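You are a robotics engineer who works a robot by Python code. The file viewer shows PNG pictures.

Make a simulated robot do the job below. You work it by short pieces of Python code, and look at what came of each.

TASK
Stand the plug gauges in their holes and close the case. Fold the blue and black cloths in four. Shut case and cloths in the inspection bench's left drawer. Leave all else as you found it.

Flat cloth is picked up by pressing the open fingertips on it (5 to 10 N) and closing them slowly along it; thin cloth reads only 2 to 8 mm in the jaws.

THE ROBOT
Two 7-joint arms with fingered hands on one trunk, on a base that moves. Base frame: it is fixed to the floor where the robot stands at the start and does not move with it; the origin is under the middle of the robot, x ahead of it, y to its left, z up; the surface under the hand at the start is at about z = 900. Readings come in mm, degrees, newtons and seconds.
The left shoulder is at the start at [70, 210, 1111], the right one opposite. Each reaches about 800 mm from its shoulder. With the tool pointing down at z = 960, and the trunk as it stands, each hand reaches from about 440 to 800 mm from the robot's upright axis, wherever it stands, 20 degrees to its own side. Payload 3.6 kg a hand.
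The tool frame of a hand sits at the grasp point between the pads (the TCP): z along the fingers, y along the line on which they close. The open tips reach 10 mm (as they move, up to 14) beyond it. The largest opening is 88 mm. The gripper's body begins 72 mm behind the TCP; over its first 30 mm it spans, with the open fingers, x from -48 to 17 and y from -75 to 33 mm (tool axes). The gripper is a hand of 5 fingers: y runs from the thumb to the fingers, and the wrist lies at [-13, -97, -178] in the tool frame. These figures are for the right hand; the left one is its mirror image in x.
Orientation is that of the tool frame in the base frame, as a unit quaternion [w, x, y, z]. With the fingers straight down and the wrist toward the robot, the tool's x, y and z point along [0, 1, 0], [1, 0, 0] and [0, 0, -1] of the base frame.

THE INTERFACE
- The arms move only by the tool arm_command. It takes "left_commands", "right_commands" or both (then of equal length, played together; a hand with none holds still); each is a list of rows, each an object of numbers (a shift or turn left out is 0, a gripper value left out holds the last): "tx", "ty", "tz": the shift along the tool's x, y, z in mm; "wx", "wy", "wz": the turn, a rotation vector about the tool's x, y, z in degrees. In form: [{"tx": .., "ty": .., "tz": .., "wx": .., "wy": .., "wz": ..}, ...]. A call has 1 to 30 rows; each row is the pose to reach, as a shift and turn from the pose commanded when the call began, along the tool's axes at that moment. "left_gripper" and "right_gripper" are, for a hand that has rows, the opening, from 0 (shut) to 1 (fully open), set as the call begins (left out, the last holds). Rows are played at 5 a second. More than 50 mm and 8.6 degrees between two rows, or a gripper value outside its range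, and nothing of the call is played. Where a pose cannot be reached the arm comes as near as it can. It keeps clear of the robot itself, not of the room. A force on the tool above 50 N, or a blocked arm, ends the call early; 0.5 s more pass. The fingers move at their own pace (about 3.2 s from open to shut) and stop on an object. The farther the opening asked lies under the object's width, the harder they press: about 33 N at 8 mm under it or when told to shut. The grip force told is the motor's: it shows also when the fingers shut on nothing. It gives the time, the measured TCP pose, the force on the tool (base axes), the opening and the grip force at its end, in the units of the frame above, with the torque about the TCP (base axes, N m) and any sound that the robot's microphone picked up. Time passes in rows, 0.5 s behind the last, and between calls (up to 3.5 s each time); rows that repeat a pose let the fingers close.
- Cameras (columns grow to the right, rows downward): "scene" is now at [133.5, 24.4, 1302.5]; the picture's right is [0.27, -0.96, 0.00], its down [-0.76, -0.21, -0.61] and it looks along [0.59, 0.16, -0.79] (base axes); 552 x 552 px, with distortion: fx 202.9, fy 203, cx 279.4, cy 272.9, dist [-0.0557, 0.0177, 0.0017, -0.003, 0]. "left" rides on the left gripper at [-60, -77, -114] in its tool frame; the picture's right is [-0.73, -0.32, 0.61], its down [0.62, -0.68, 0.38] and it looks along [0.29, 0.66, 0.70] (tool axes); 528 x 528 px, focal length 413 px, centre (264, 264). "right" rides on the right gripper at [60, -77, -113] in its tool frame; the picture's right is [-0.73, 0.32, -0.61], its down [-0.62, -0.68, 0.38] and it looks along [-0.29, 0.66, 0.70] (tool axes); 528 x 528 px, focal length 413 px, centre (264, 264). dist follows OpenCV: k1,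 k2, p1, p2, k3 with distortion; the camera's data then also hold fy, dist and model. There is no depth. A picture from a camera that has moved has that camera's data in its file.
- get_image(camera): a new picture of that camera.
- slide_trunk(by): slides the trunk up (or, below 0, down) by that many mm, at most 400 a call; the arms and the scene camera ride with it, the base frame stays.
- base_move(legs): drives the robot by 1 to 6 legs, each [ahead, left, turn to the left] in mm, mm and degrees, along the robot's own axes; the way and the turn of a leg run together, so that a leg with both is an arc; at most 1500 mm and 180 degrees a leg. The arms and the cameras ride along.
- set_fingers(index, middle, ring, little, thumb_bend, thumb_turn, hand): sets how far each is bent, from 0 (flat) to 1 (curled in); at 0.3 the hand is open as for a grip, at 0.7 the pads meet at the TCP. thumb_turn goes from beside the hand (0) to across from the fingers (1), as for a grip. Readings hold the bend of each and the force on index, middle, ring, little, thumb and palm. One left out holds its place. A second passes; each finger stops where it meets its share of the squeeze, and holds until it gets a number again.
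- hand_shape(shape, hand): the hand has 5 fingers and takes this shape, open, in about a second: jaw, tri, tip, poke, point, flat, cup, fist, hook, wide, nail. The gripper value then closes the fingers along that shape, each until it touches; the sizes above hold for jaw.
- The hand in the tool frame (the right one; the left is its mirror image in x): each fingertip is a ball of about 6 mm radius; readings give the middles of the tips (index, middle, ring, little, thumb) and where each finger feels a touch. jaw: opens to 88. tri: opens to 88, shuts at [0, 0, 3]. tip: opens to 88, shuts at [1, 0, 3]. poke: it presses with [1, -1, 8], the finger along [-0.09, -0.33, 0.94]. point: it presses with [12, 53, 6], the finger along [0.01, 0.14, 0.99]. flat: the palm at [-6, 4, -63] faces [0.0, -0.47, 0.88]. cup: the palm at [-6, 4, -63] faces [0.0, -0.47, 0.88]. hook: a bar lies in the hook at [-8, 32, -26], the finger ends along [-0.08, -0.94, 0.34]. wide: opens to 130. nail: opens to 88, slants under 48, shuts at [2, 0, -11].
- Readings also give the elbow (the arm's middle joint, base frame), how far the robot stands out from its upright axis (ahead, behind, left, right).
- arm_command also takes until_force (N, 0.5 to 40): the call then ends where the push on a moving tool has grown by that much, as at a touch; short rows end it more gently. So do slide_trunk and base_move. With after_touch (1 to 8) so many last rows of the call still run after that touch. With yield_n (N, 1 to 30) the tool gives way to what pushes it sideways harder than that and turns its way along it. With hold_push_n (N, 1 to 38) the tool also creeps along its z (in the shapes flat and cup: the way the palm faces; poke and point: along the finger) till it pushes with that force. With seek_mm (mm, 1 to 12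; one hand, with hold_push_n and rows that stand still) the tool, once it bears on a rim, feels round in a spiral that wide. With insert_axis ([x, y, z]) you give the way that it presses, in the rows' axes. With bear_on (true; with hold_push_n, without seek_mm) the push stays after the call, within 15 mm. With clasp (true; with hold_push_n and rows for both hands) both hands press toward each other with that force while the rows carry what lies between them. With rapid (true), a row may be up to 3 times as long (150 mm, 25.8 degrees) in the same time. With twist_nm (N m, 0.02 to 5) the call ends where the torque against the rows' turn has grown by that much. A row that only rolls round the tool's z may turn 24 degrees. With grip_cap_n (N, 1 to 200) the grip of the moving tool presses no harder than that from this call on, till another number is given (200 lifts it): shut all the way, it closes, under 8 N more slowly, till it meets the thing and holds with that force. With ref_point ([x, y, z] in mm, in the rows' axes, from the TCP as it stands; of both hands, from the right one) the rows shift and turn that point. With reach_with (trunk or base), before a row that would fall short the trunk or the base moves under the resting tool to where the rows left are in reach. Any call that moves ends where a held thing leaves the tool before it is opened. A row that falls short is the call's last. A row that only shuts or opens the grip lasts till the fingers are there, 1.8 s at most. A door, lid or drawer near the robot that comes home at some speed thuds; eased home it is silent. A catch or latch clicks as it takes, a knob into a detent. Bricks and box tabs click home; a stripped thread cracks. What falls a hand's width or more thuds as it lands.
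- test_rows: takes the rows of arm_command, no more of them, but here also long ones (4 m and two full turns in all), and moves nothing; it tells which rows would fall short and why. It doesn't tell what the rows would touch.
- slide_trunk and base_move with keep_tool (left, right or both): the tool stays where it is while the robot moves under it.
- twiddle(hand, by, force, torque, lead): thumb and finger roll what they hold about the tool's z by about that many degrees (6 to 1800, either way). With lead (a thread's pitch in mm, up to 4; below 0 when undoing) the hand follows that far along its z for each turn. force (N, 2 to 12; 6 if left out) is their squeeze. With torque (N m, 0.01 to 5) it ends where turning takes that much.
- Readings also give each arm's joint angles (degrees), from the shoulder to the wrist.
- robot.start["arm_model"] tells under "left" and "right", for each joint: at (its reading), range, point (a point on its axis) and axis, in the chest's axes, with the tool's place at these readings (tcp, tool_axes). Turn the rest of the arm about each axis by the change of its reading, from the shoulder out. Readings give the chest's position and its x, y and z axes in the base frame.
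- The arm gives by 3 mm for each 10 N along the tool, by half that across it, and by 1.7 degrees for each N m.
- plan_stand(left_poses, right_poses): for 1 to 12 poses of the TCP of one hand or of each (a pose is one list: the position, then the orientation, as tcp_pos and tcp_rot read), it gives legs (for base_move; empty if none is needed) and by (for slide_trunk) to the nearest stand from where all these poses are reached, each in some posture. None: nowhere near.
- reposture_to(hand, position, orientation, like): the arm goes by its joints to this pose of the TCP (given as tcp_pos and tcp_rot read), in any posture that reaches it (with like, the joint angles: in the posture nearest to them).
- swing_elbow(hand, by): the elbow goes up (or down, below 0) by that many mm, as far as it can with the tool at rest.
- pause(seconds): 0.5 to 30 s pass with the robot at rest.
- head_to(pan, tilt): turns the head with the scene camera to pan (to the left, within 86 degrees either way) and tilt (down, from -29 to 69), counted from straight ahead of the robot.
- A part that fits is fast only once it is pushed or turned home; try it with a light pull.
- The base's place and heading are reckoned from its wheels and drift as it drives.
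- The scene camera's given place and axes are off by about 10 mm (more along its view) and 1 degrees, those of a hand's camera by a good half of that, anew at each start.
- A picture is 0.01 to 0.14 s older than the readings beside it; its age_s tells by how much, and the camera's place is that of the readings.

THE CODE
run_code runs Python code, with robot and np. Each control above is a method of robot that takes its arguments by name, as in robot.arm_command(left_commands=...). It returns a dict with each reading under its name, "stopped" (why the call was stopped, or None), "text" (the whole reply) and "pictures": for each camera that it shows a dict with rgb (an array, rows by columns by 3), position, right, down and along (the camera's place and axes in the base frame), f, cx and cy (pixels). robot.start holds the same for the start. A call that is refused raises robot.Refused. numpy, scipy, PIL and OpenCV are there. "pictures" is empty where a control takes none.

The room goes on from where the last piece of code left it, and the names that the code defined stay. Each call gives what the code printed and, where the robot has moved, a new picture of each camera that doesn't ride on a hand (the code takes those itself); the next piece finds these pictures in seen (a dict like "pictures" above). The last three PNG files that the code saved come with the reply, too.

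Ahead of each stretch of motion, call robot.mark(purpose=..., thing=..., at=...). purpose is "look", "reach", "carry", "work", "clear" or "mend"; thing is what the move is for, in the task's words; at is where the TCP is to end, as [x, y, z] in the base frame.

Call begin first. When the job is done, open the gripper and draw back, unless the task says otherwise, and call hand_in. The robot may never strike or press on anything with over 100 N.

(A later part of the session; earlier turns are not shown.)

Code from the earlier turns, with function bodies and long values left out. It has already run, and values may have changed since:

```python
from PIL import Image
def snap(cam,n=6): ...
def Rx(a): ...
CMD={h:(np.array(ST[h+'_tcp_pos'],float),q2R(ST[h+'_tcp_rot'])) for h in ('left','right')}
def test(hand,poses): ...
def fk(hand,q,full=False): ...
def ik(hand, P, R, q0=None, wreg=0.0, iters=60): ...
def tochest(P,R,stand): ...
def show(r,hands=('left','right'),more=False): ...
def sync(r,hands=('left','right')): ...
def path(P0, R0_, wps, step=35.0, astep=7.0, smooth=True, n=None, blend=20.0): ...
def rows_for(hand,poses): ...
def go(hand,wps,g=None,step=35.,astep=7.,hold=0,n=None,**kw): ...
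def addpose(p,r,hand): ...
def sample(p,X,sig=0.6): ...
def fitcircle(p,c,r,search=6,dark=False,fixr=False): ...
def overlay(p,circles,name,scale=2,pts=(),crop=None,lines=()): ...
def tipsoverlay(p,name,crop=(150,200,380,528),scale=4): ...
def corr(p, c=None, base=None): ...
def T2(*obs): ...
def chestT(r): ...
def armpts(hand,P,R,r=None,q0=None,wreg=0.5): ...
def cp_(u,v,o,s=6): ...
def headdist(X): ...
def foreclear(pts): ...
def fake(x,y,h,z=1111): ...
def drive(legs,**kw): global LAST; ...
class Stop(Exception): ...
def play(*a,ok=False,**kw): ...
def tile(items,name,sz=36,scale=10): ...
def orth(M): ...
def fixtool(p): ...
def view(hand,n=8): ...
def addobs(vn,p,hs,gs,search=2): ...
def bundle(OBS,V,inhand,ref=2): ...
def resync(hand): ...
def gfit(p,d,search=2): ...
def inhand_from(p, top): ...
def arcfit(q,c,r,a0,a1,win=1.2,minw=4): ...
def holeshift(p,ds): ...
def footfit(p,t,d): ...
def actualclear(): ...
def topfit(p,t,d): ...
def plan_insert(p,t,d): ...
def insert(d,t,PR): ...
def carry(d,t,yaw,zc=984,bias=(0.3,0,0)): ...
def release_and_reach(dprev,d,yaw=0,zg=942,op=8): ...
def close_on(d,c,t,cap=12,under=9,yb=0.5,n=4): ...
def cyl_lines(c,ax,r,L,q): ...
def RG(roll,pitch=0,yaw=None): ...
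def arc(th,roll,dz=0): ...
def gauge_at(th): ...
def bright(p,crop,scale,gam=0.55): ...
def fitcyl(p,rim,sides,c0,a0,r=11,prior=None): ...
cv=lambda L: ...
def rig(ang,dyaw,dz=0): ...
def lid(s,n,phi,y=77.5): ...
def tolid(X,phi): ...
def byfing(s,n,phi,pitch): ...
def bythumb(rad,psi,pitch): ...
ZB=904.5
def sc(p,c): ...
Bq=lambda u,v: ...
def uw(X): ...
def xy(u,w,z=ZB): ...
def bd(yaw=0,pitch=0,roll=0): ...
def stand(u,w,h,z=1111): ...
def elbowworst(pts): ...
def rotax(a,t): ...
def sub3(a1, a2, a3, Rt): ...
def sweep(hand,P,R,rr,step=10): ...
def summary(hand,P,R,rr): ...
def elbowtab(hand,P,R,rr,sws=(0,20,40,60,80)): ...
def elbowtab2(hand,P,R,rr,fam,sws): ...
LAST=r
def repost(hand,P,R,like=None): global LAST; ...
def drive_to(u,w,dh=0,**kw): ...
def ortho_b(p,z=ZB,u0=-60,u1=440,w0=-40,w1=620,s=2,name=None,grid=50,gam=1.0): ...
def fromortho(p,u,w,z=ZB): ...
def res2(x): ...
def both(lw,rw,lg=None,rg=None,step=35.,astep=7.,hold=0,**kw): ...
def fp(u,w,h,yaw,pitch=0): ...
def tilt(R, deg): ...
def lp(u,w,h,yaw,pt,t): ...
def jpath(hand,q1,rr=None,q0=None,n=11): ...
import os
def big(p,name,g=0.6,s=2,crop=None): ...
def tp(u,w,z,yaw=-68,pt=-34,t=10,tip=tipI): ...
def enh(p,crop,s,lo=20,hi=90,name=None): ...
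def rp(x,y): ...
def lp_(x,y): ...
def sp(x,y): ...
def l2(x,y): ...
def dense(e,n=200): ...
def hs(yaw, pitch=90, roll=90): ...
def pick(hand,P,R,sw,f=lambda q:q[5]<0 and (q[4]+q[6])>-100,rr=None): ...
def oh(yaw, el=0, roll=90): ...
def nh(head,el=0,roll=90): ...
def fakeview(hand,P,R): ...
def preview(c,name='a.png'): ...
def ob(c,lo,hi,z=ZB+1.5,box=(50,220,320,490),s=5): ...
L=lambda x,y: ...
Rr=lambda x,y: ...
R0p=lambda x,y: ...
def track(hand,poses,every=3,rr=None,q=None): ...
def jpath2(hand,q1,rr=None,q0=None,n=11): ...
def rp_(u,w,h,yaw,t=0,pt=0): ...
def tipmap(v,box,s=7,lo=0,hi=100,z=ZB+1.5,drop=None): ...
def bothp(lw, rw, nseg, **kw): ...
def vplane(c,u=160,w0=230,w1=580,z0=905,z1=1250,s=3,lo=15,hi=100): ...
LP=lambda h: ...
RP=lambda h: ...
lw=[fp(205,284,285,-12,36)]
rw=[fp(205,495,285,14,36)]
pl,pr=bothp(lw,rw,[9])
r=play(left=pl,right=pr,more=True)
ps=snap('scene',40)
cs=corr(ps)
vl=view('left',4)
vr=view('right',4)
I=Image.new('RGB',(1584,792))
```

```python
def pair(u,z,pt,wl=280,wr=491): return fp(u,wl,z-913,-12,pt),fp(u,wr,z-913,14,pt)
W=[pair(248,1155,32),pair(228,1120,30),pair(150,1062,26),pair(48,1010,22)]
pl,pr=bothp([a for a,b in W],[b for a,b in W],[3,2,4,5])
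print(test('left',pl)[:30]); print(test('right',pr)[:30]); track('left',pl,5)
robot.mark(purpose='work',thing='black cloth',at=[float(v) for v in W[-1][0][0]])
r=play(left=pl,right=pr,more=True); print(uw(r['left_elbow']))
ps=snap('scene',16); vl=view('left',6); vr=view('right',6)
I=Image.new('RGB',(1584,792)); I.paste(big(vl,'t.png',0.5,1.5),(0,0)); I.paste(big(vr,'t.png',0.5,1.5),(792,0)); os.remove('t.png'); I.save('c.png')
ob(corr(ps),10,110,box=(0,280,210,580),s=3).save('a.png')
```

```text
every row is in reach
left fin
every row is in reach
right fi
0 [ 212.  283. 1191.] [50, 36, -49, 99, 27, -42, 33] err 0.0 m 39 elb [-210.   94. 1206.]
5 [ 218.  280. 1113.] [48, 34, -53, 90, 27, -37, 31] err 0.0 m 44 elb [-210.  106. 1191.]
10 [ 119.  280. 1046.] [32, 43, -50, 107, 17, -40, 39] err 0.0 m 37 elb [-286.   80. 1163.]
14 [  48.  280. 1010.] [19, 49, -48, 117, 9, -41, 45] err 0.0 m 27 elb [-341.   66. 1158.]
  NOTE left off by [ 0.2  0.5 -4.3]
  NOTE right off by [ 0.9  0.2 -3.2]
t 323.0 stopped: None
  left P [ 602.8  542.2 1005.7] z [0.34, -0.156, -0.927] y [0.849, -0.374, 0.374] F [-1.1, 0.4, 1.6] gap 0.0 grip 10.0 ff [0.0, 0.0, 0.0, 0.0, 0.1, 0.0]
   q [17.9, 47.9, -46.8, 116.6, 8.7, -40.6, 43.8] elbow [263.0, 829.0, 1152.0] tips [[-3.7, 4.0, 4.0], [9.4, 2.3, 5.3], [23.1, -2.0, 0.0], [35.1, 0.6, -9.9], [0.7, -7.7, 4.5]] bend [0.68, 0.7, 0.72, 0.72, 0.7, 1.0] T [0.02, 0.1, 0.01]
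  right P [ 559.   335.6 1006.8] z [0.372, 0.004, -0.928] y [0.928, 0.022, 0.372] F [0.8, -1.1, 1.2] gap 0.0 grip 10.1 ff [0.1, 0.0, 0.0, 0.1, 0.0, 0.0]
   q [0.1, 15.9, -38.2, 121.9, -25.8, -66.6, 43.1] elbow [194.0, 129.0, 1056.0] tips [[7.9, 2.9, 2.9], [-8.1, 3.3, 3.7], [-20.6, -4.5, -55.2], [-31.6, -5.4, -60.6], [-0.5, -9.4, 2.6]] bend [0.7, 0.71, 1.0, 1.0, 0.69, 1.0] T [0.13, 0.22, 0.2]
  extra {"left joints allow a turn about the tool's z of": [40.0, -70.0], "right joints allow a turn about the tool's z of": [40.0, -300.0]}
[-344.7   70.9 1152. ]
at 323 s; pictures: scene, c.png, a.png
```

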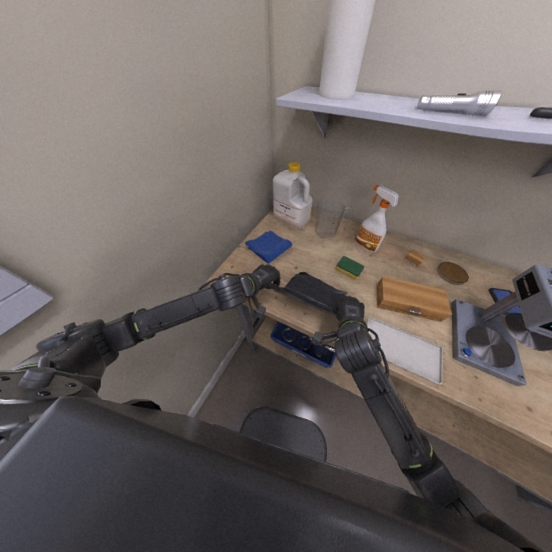

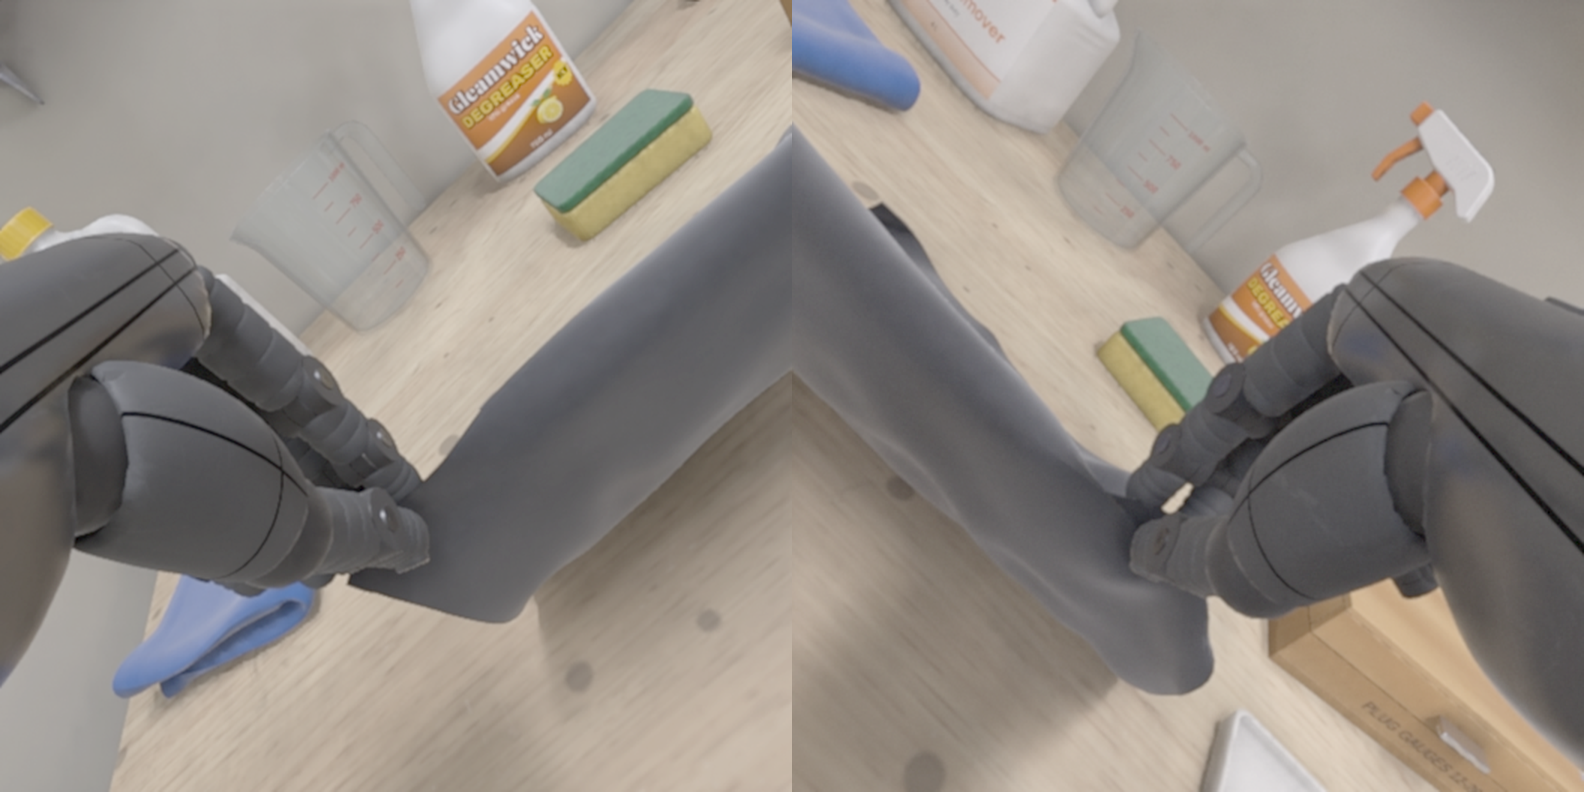

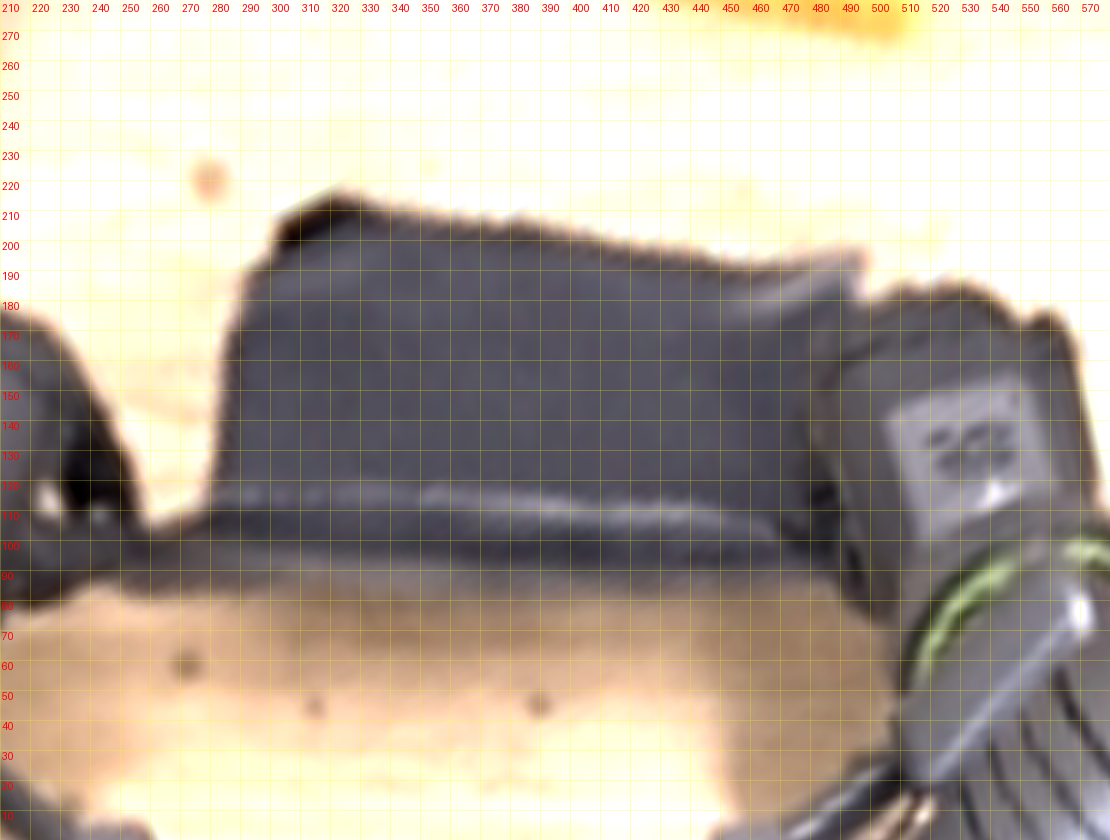

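```python
ps=snap('scene',40); vr=view('right',16)
enh(ps,(275,262,355,312),14,22,110,'s.png'); enh(vr,(20,105,150,235),8,3,90,'r.png')
cs=corr(ps); cr=corr(vr)
```

```text
at 323 s; pictures: s.png, r.png
```

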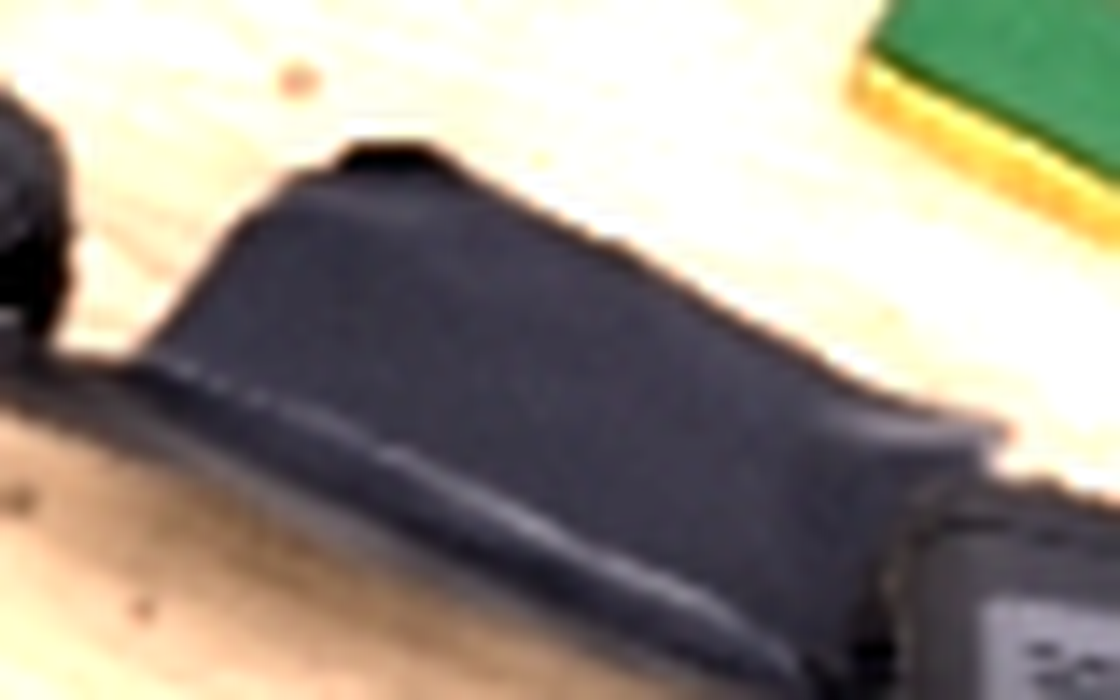

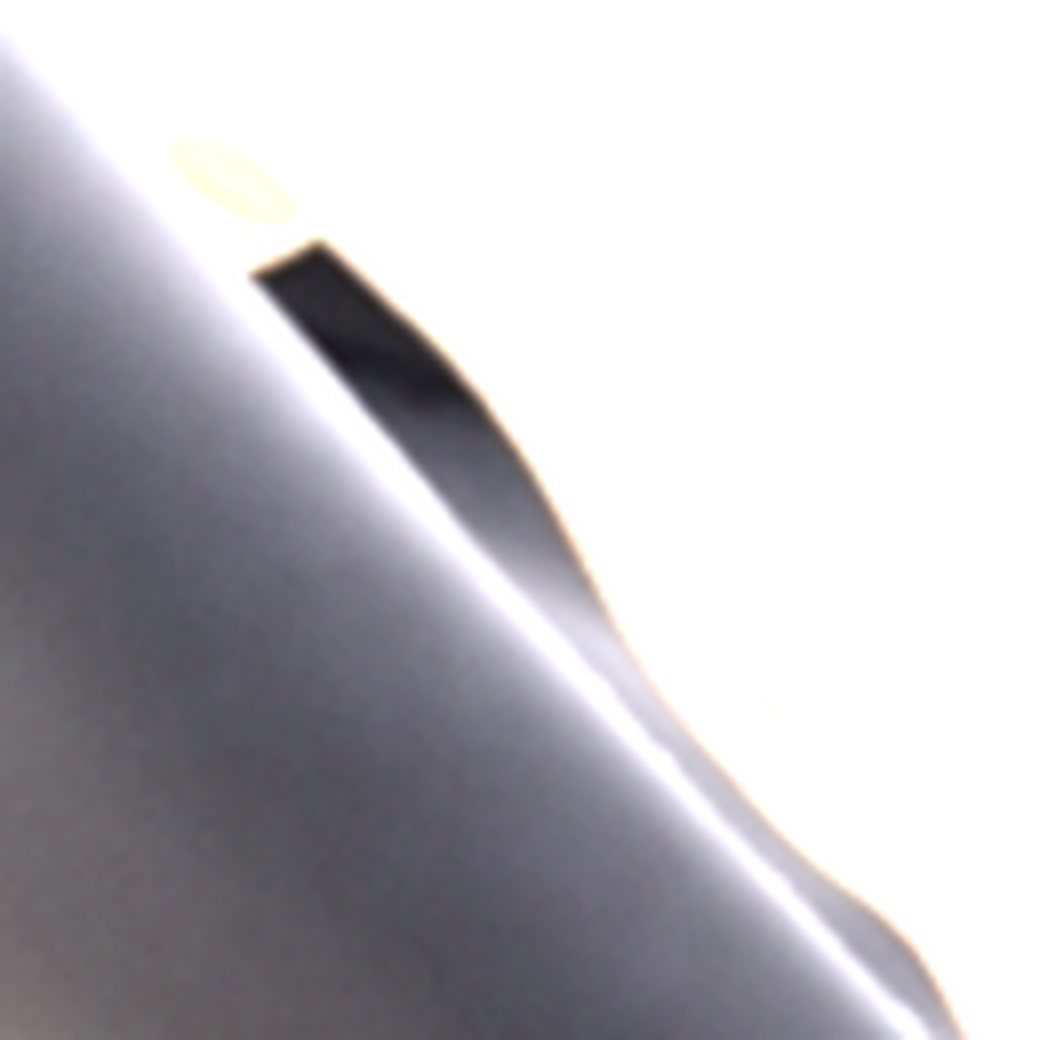

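```python
W=[pair(30,990,40)]
pl,pr=bothp([a for a,b in W],[b for a,b in W],[3])
print(test('left',pl)[:30]); print(test('right',pr)[:30])
r=play(left=pl,right=pr); print(uw(r['left_elbow']))
ps=snap('scene',30); vl=view('left',6); vr=view('right',6)
I=Image.new('RGB',(1584,792)); I.paste(big(vl,'t.png',0.5,1.5),(0,0)); I.paste(big(vr,'t.png',0.5,1.5),(792,0)); os.remove('t.png'); I.save('c.png')
ob(corr(ps),15,110,box=(0,280,210,580),s=3).save('a.png')
```

```text
every row is in reach
left fin
every row is in reach
right fi
  NOTE left off by [-0.4  0.4 -4.4]
  NOTE right off by [ 0.6  0.1 -3.7]
t 324.7 stopped: None
  left P [584.7 545.9 985.6] z [0.584, -0.265, -0.768] y [0.701, -0.313, 0.641] F [-2.4, 0.4, 1.5] gap 0.0 grip 10.1 ff [0.1, 0.1, 0.1, 0.0, 0.1, 0.1]
  right P [541.1 339.3 986.3] z [0.638, 0.019, -0.77] y [0.769, 0.02, 0.639] F [1.0, -1.1, 0.6] gap 0.0 grip 10.4 ff [0.0, 0.0, 0.0, 0.0, 0.1, 0.1]
  extra {"left joints allow a turn about the tool's z of": [260.0, -60.0], "right joints allow a turn about the tool's z of": [40.0, -260.0]}
[-423.1  124.7 1104. ]
at 325 s; pictures: scene, c.png, a.png
```

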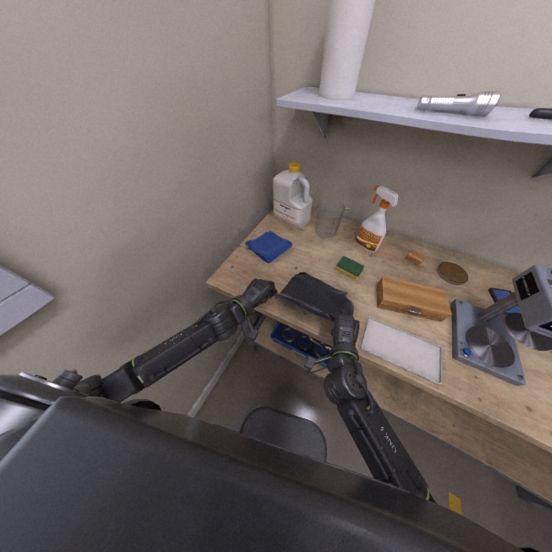

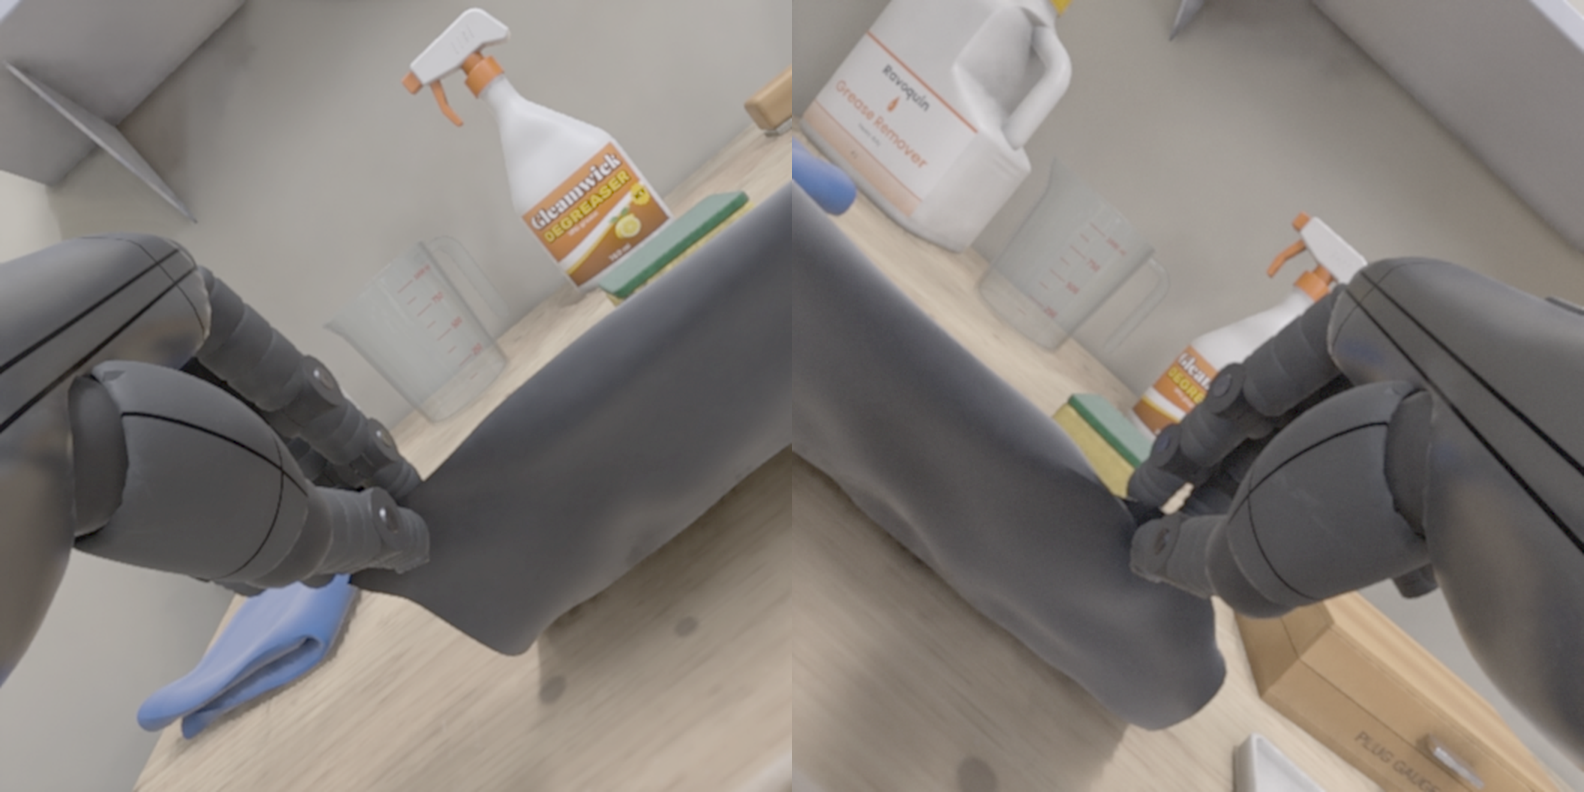

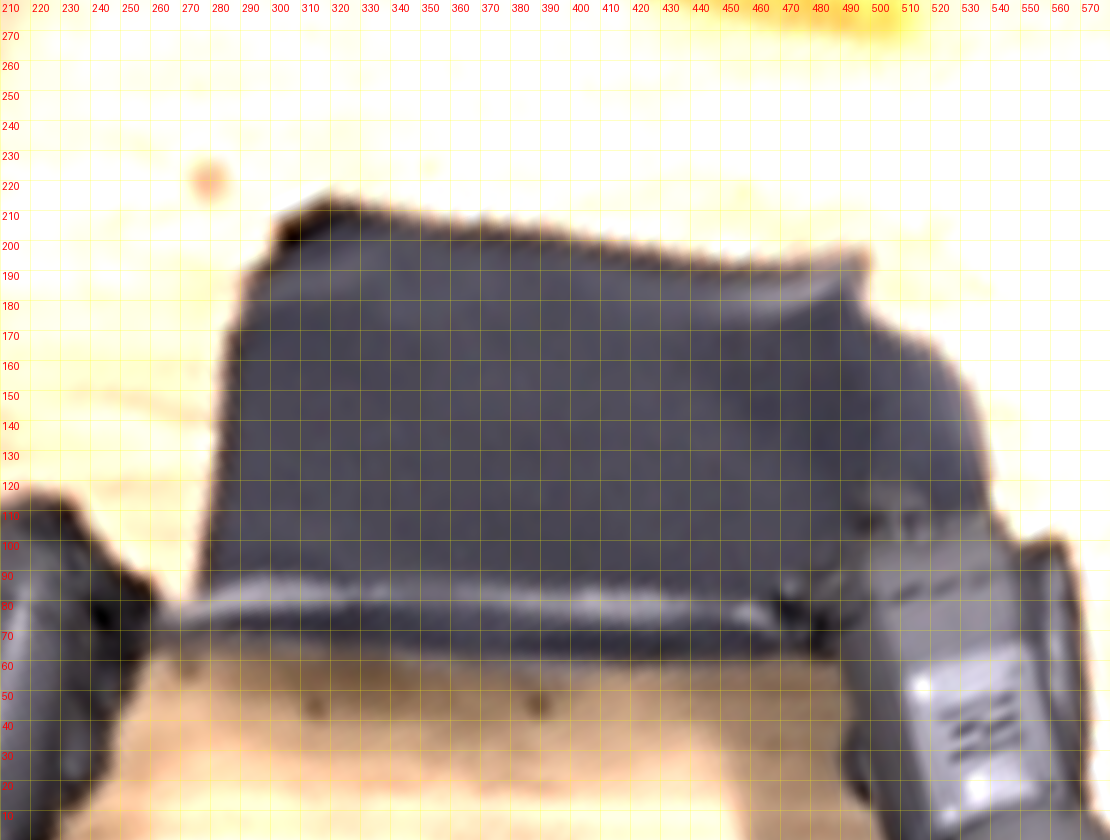

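```python
def fz(u,w,z,yaw,pt=0): return fp(u,w,z+3.5-913,yaw,pt)
lw=[fz(85,294,992,-12,26),fz(140,304,970,-12,14),fz(168,308,938,-12,6),fz(176,309,921,-12,2)]
rw=[fz(60,503,973,6,26),fz(100,511,956,0,15),fz(121,514,935,-4,7),fz(127,515,921,-5,3)]
pl,pr=bothp(lw,rw,[3,3,2,2])
print([round(np.linalg.norm(a[0]-b[0])) for a,b in zip(pl,pr)])
print(test('left',pl)[:200]); print(test('right',pr)[:200])
```

```text
[211, 211, 211, 211, 211, 211, 211, 211, 211, 212, 212]
every row is in reach
left fingertips at the last pose, as now bent (base frame): [[724.0, 481.0, 916.0], [727.0, 493.0, 915.0], [729.0, 508.0, 920.0], [735.0, 518.0, 930.0], [715.0, 490.0, 916.0]]
every row is in reach
right fingertips at the last pose, as now bent (base frame): [[636.0, 301.0, 918.0], [631.0, 286.0, 918.0], [618.0, 277.0, 975.0], [614.0, 268.0, 980.0], [622.0, 296.0, 917.0]]
at 325 s; pictures: scene
```

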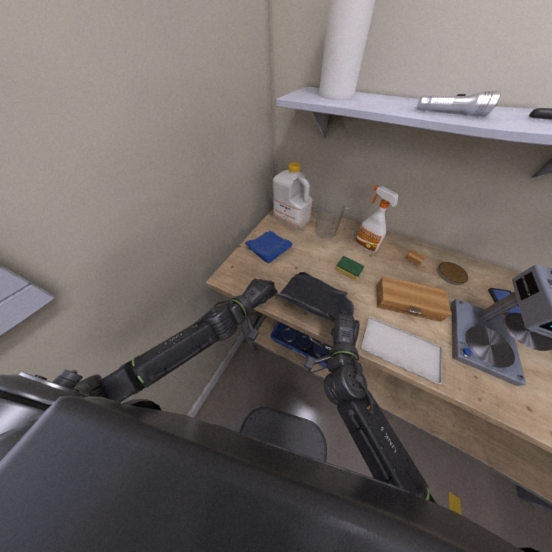

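```python
robot.mark(purpose='work',thing='black cloth',at=[float(v) for v in lw[-1][0]])
r=play(left=pl,right=pr); print(uw(r['left_elbow']),uw(r['left_tcp_pos']),uw(r['right_tcp_pos']))
ps=snap('scene',20); vl=view('left',6); vr=view('right',6)
I=Image.new('RGB',(1584,792)); I.paste(big(vl,'t.png',0.5,1.5),(0,0)); I.paste(big(vr,'t.png',0.5,1.5),(792,0)); os.remove('t.png'); I.save('c.png')
ob(corr(ps),15,110,box=(0,280,210,580),s=3).save('a.png')
```

```text
NOTE left off by [-0.4 -0.3 -4.3]
  NOTE right off by [-0.  -0.5 -3.6]
t 327.5 stopped: None
  left P [721.2 486.  920.2] z [0.027, -0.016, -1.0] y [0.911, -0.412, 0.031] F [-0.4, -1.1, 0.3] gap 0.0 grip 9.8 ff [0.1, 0.0, 0.0, 0.0, 0.1, 0.0]
  right P [630.2 294.8 920.9] z [0.046, -0.016, -0.999] y [0.953, -0.299, 0.049] F [0.7, -0.3, 0.4] gap 0.0 grip 9.6 ff [0.0, 0.1, 0.1, 0.0, 0.0, 0.1]
  extra {"left joints allow a turn about the tool's z of": [50.0, -70.0], "right joints allow a turn about the tool's z of": [20.0, -150.0]}
[-184.8  162.2 1167. ] [175.6 309.4 920.2] [127.1 515.5 920.9]
at 328 s; pictures: scene, c.png, a.png
```

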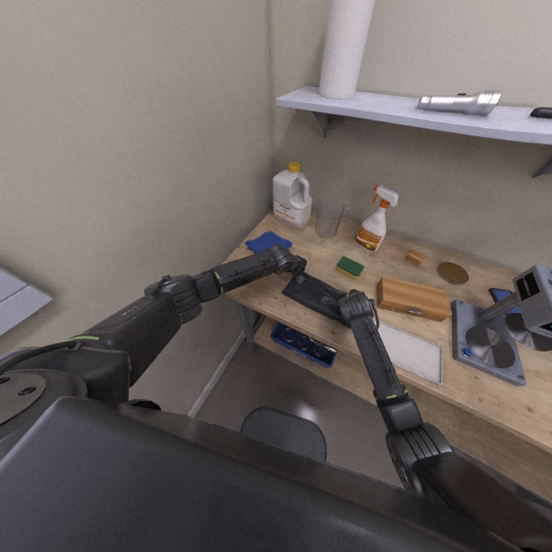

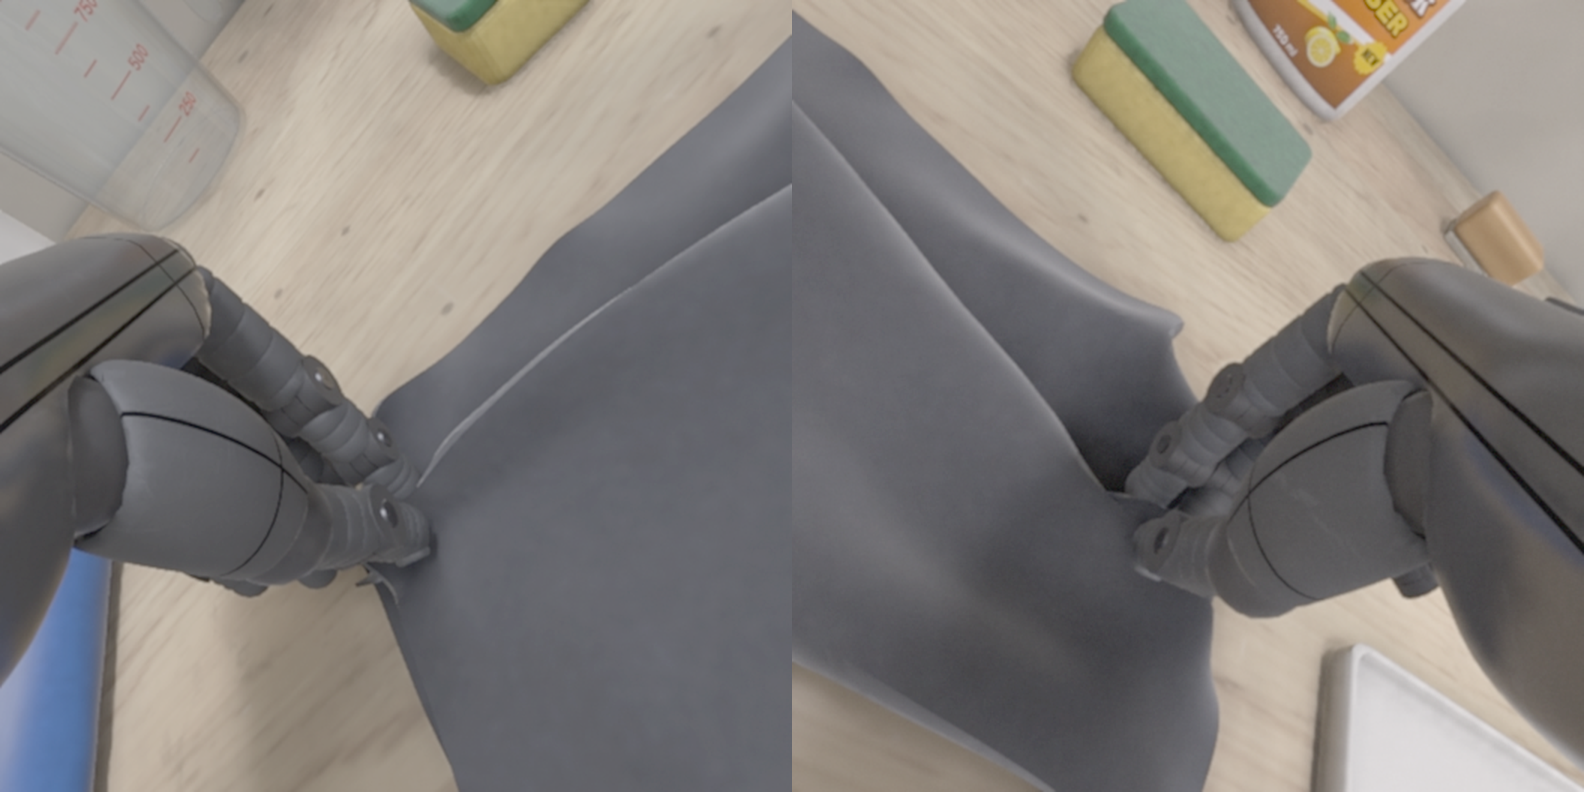

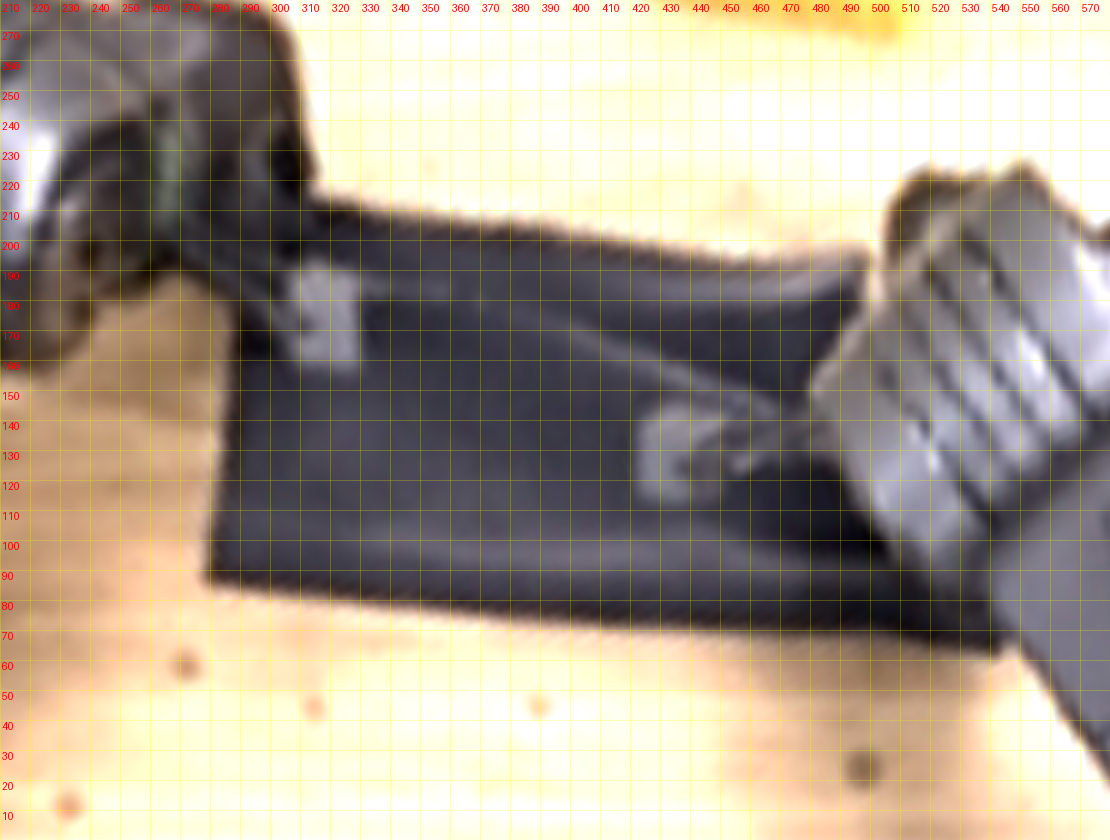

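```python
r=play(left=[fz(176,309,916,-12,2),fz(176,309,913,-12,2)],right=[fz(127,515,916,-5,3),fz(127,515,912.5,-5,3)])
def slide(hand,d,n,m):
    P,R=CMD[hand]; v=R[:,1].copy(); v[2]=0; v/=np.linalg.norm(v)
    return [(P+v*d*min(1,(i+1)/m),R) for i in range(n)]
r=play(left=slide('left',12,9,5),right=slide('right',22,9,9),lg=26/88,rg=46/88,hold_push_n=3,more=True)
robot.mark(purpose='clear',thing='black cloth',at=[float(v) for v in xy(150,300,1010)])
lw=[fz(188,311,945,-12,2),fz(150,290,1010,-20,12)]; rw=[fz(149,517,945,-5,3),fz(110,560,1010,20,14)]
pl,pr=bothp(lw,rw,[2,4]); r=play(left=pl,right=pr)
ps=snap('scene',20); vl=view('left',10); vr=view('right',10)
I=Image.new('RGB',(1584,792)); I.paste(big(vl,'t.png',0.5,1.5),(0,0)); I.paste(big(vr,'t.png',0.5,1.5),(792,0)); os.remove('t.png'); I.save('c.png')
ob(corr(ps),15,110,box=(0,280,210,580),s=3).save('a.png')
A=ob(corr(vl),0,100,box=(40,260,250,580),s=3); B=ob(corr(vr),0,100,box=(40,260,250,580),s=3)
I=Image.new('RGB',(A.width+B.width,A.height)); I.paste(A,(0,0)); I.paste(B,(A.width,0)); I.save('b.png')
```

```text
t 328.5 stopped: None
  left P [721.1 486.2 913.7] z [0.029, -0.015, -0.999] y [0.911, -0.412, 0.032] F [-0.5, -1.5, 4.6] gap 0.0 grip 10.0 ff [0.0, 0.0, 0.1, 0.0, 0.0, 0.0]
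  right P [630.3 294.4 913.7] z [0.046, -0.016, -0.999] y [0.953, -0.299, 0.049] F [1.3, -0.9, 3.6] gap 0.0 grip 9.5 ff [0.1, 0.0, 0.0, 0.0, 0.0, 0.0]
  extra {"left joints allow a turn about the tool's z of": [50.0, -90.0], "right joints allow a turn about the tool's z of": [20.0, -150.0]}
t 331.0 stopped: None
  left P [732.4 481.2 910.8] z [0.029, -0.015, -0.999] y [0.911, -0.412, 0.032] F [0.2, -0.8, 3.0] gap 16.1 grip 1.4 ff [0.0, 0.0, 0.0, 0.1, 0.0, 0.0]
   q [48.6, 18.9, -66.4, 60.3, 39.2, -39.9, 20.9] elbow [407.0, 689.0, 1168.0] tips [[-5.3, 11.9, 3.2], [9.4, 13.5, 3.2], [22.9, 7.6, 0.2], [36.4, 10.1, -10.1], [-0.2, -11.0, 0.3]] bend [0.65, 0.63, 0.68, 0.68, 0.63, 1.0] T [0.02, 0.01, 0.05]
  right P [651.1 288.2 912.9] z [0.045, -0.014, -0.999] y [0.953, -0.299, 0.047] F [-0.5, 0.0, 2.5] gap 26.4 grip 1.1 ff [0.1, 0.0, 0.0, 0.1, 0.0, 0.0]
   q [16.2, 5.2, -27.5, 86.9, -16.2, -70.5, 47.1] elbow [281.0, 181.0, 1070.0] tips [[7.2, 17.3, 3.6], [-7.5, 16.2, 3.0], [-21.1, -4.9, -50.2], [-29.8, -6.1, -54.7], [0.1, -19.2, 1.9]] bend [0.61, 0.61, 0.98, 0.99, 0.57, 1.0] T [0.1, 0.07, 0.04]
  extra {"left joints allow a turn about the tool's z of": [40.0, -80.0], "right joints allow a turn about the tool's z of": [20.0, -140.0]}
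t 333.1 stopped: None
  left P [ 700.   510.7 1011.8] z [0.176, -0.109, -0.978] y [0.828, -0.52, 0.208] F [-1.0, 0.4, 0.0] gap 27.6 grip 0.1 ff [0.0, 0.1, 0.0, 0.0, 0.0, 0.1]
  right P [ 604.3  254.8 1012.7] z [0.241, 0.032, -0.97] y [0.961, 0.13, 0.243] F [0.1, -0.9, -0.4] gap 44.7 grip 0.1 ff [0.0, 0.1, 0.1, 0.0, 0.0, 0.1]
  extra {"left joints allow a turn about the tool's z of": [100.0, -60.0], "right joints allow a turn about the tool's z of": [40.0, -240.0]}
at 333 s; pictures: scene, c.png, a.png, b.png
```

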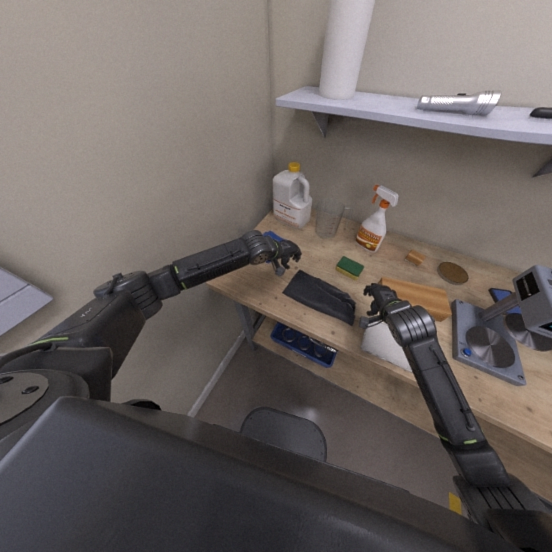

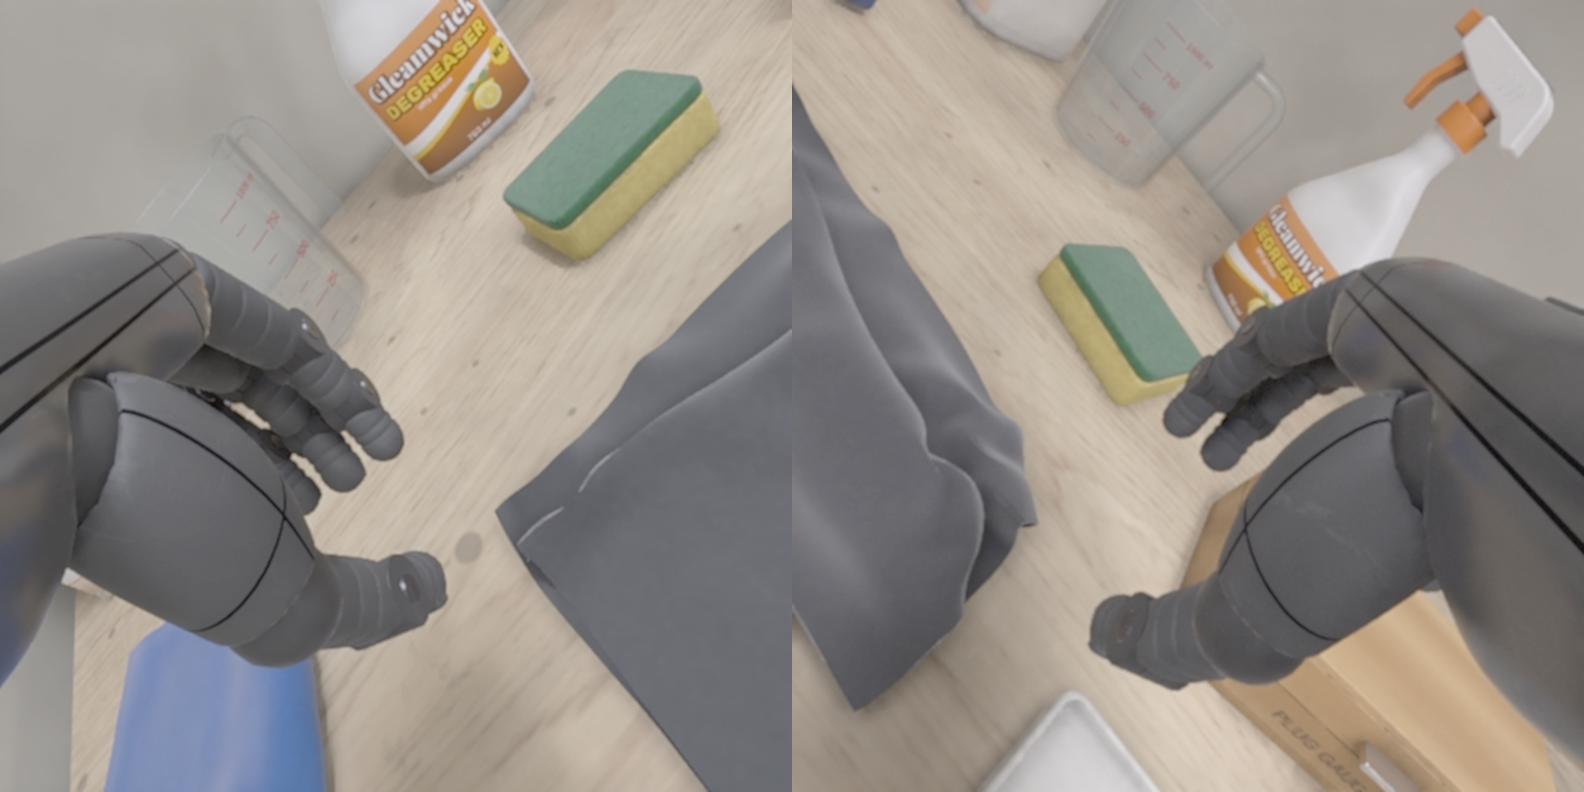

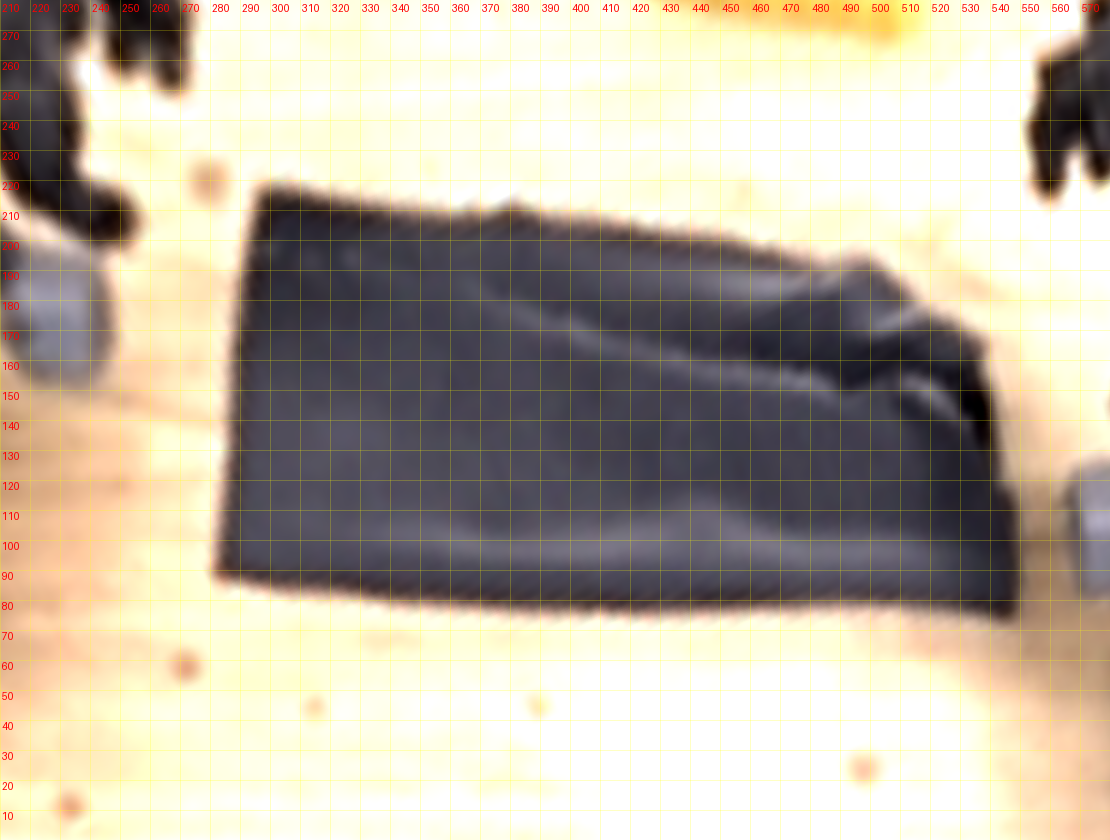

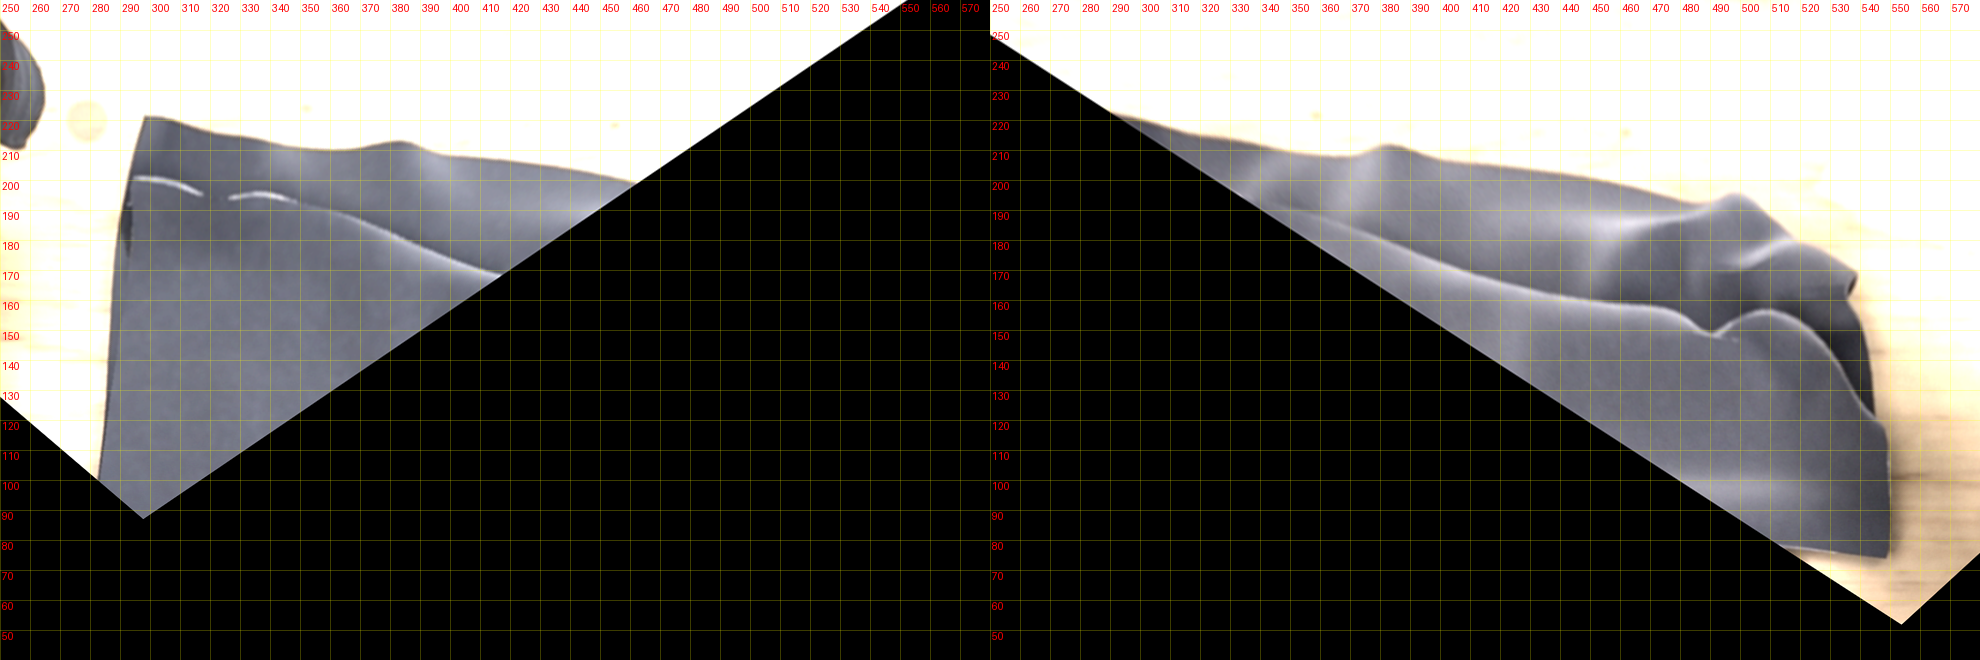

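```python
LP=lambda h: fp(92,301,h,-5,4); RP=lambda h: fp(86,525,h,0,5)
print(test('left',[LP(30),LP(0)])[:150]); print(test('right',[RP(30),RP(0)])[:150])
robot.mark(purpose='mend',thing='black cloth',at=[float(v) for v in LP(0)[0]])
r=both([LP(32)],[RP(32)],lg=17/88,rg=17/88,step=22,hold=1)
vl=view('left',10); vr=view('right',10)
A=tipmap(vl,(50,160,260,380),s=6,hi=110,z=ZB+5); B=tipmap(vr,(50,160,450,570),s=6,hi=110,z=ZB+5)
I=Image.new('RGB',(A.width+B.width,A.height)); I.paste(A,(0,0)); I.paste(B,(A.width,0)); I.save('a.png')
I=Image.new('RGB',(1584,792)); I.paste(big(vl,'t.png',0.5,1.5),(0,0)); I.paste(big(vr,'t.png',0.5,1.5),(792,0)); os.remove('t.png'); I.save('c.png')
```

```text
every row is in reach
left fingertips at the last pose, as now bent (base frame): [[657.0, 501.0, 910.0], [662.0, 515.0, 910.0], [666.0, 528.0, 913.0]
every row is in reach
right fingertips at the last pose, as now bent (base frame): [[619.0, 296.0, 912.0], [614.0, 281.0, 912.0], [574.0, 276.0, 957.0
t 334.9 stopped: None
  left P [640.6 512.  943.5] z [0.065, -0.024, -0.998] y [0.954, -0.29, 0.069] F [-0.3, 0.4, 0.4] gap 16.1 grip 0.1 ff [0.0, 0.0, 0.0, 0.0, 0.0, 0.0]
  right P [587.7 294.2 944.1] z [0.085, -0.019, -0.996] y [0.974, -0.209, 0.087] F [0.5, -1.0, 1.0] gap 16.0 grip 0.1 ff [0.1, 0.1, 0.0, 0.1, 0.1, 0.0]
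  extra {"left joints allow a turn about the tool's z of": [120.0, -30.0], "right joints allow a turn about the tool's z of": [20.0, -240.0]}
  elbows [-256.   112.1 1148. ] [-240.7  731.9 1056. ]
at 335 s; pictures: scene, a.png, c.png
```

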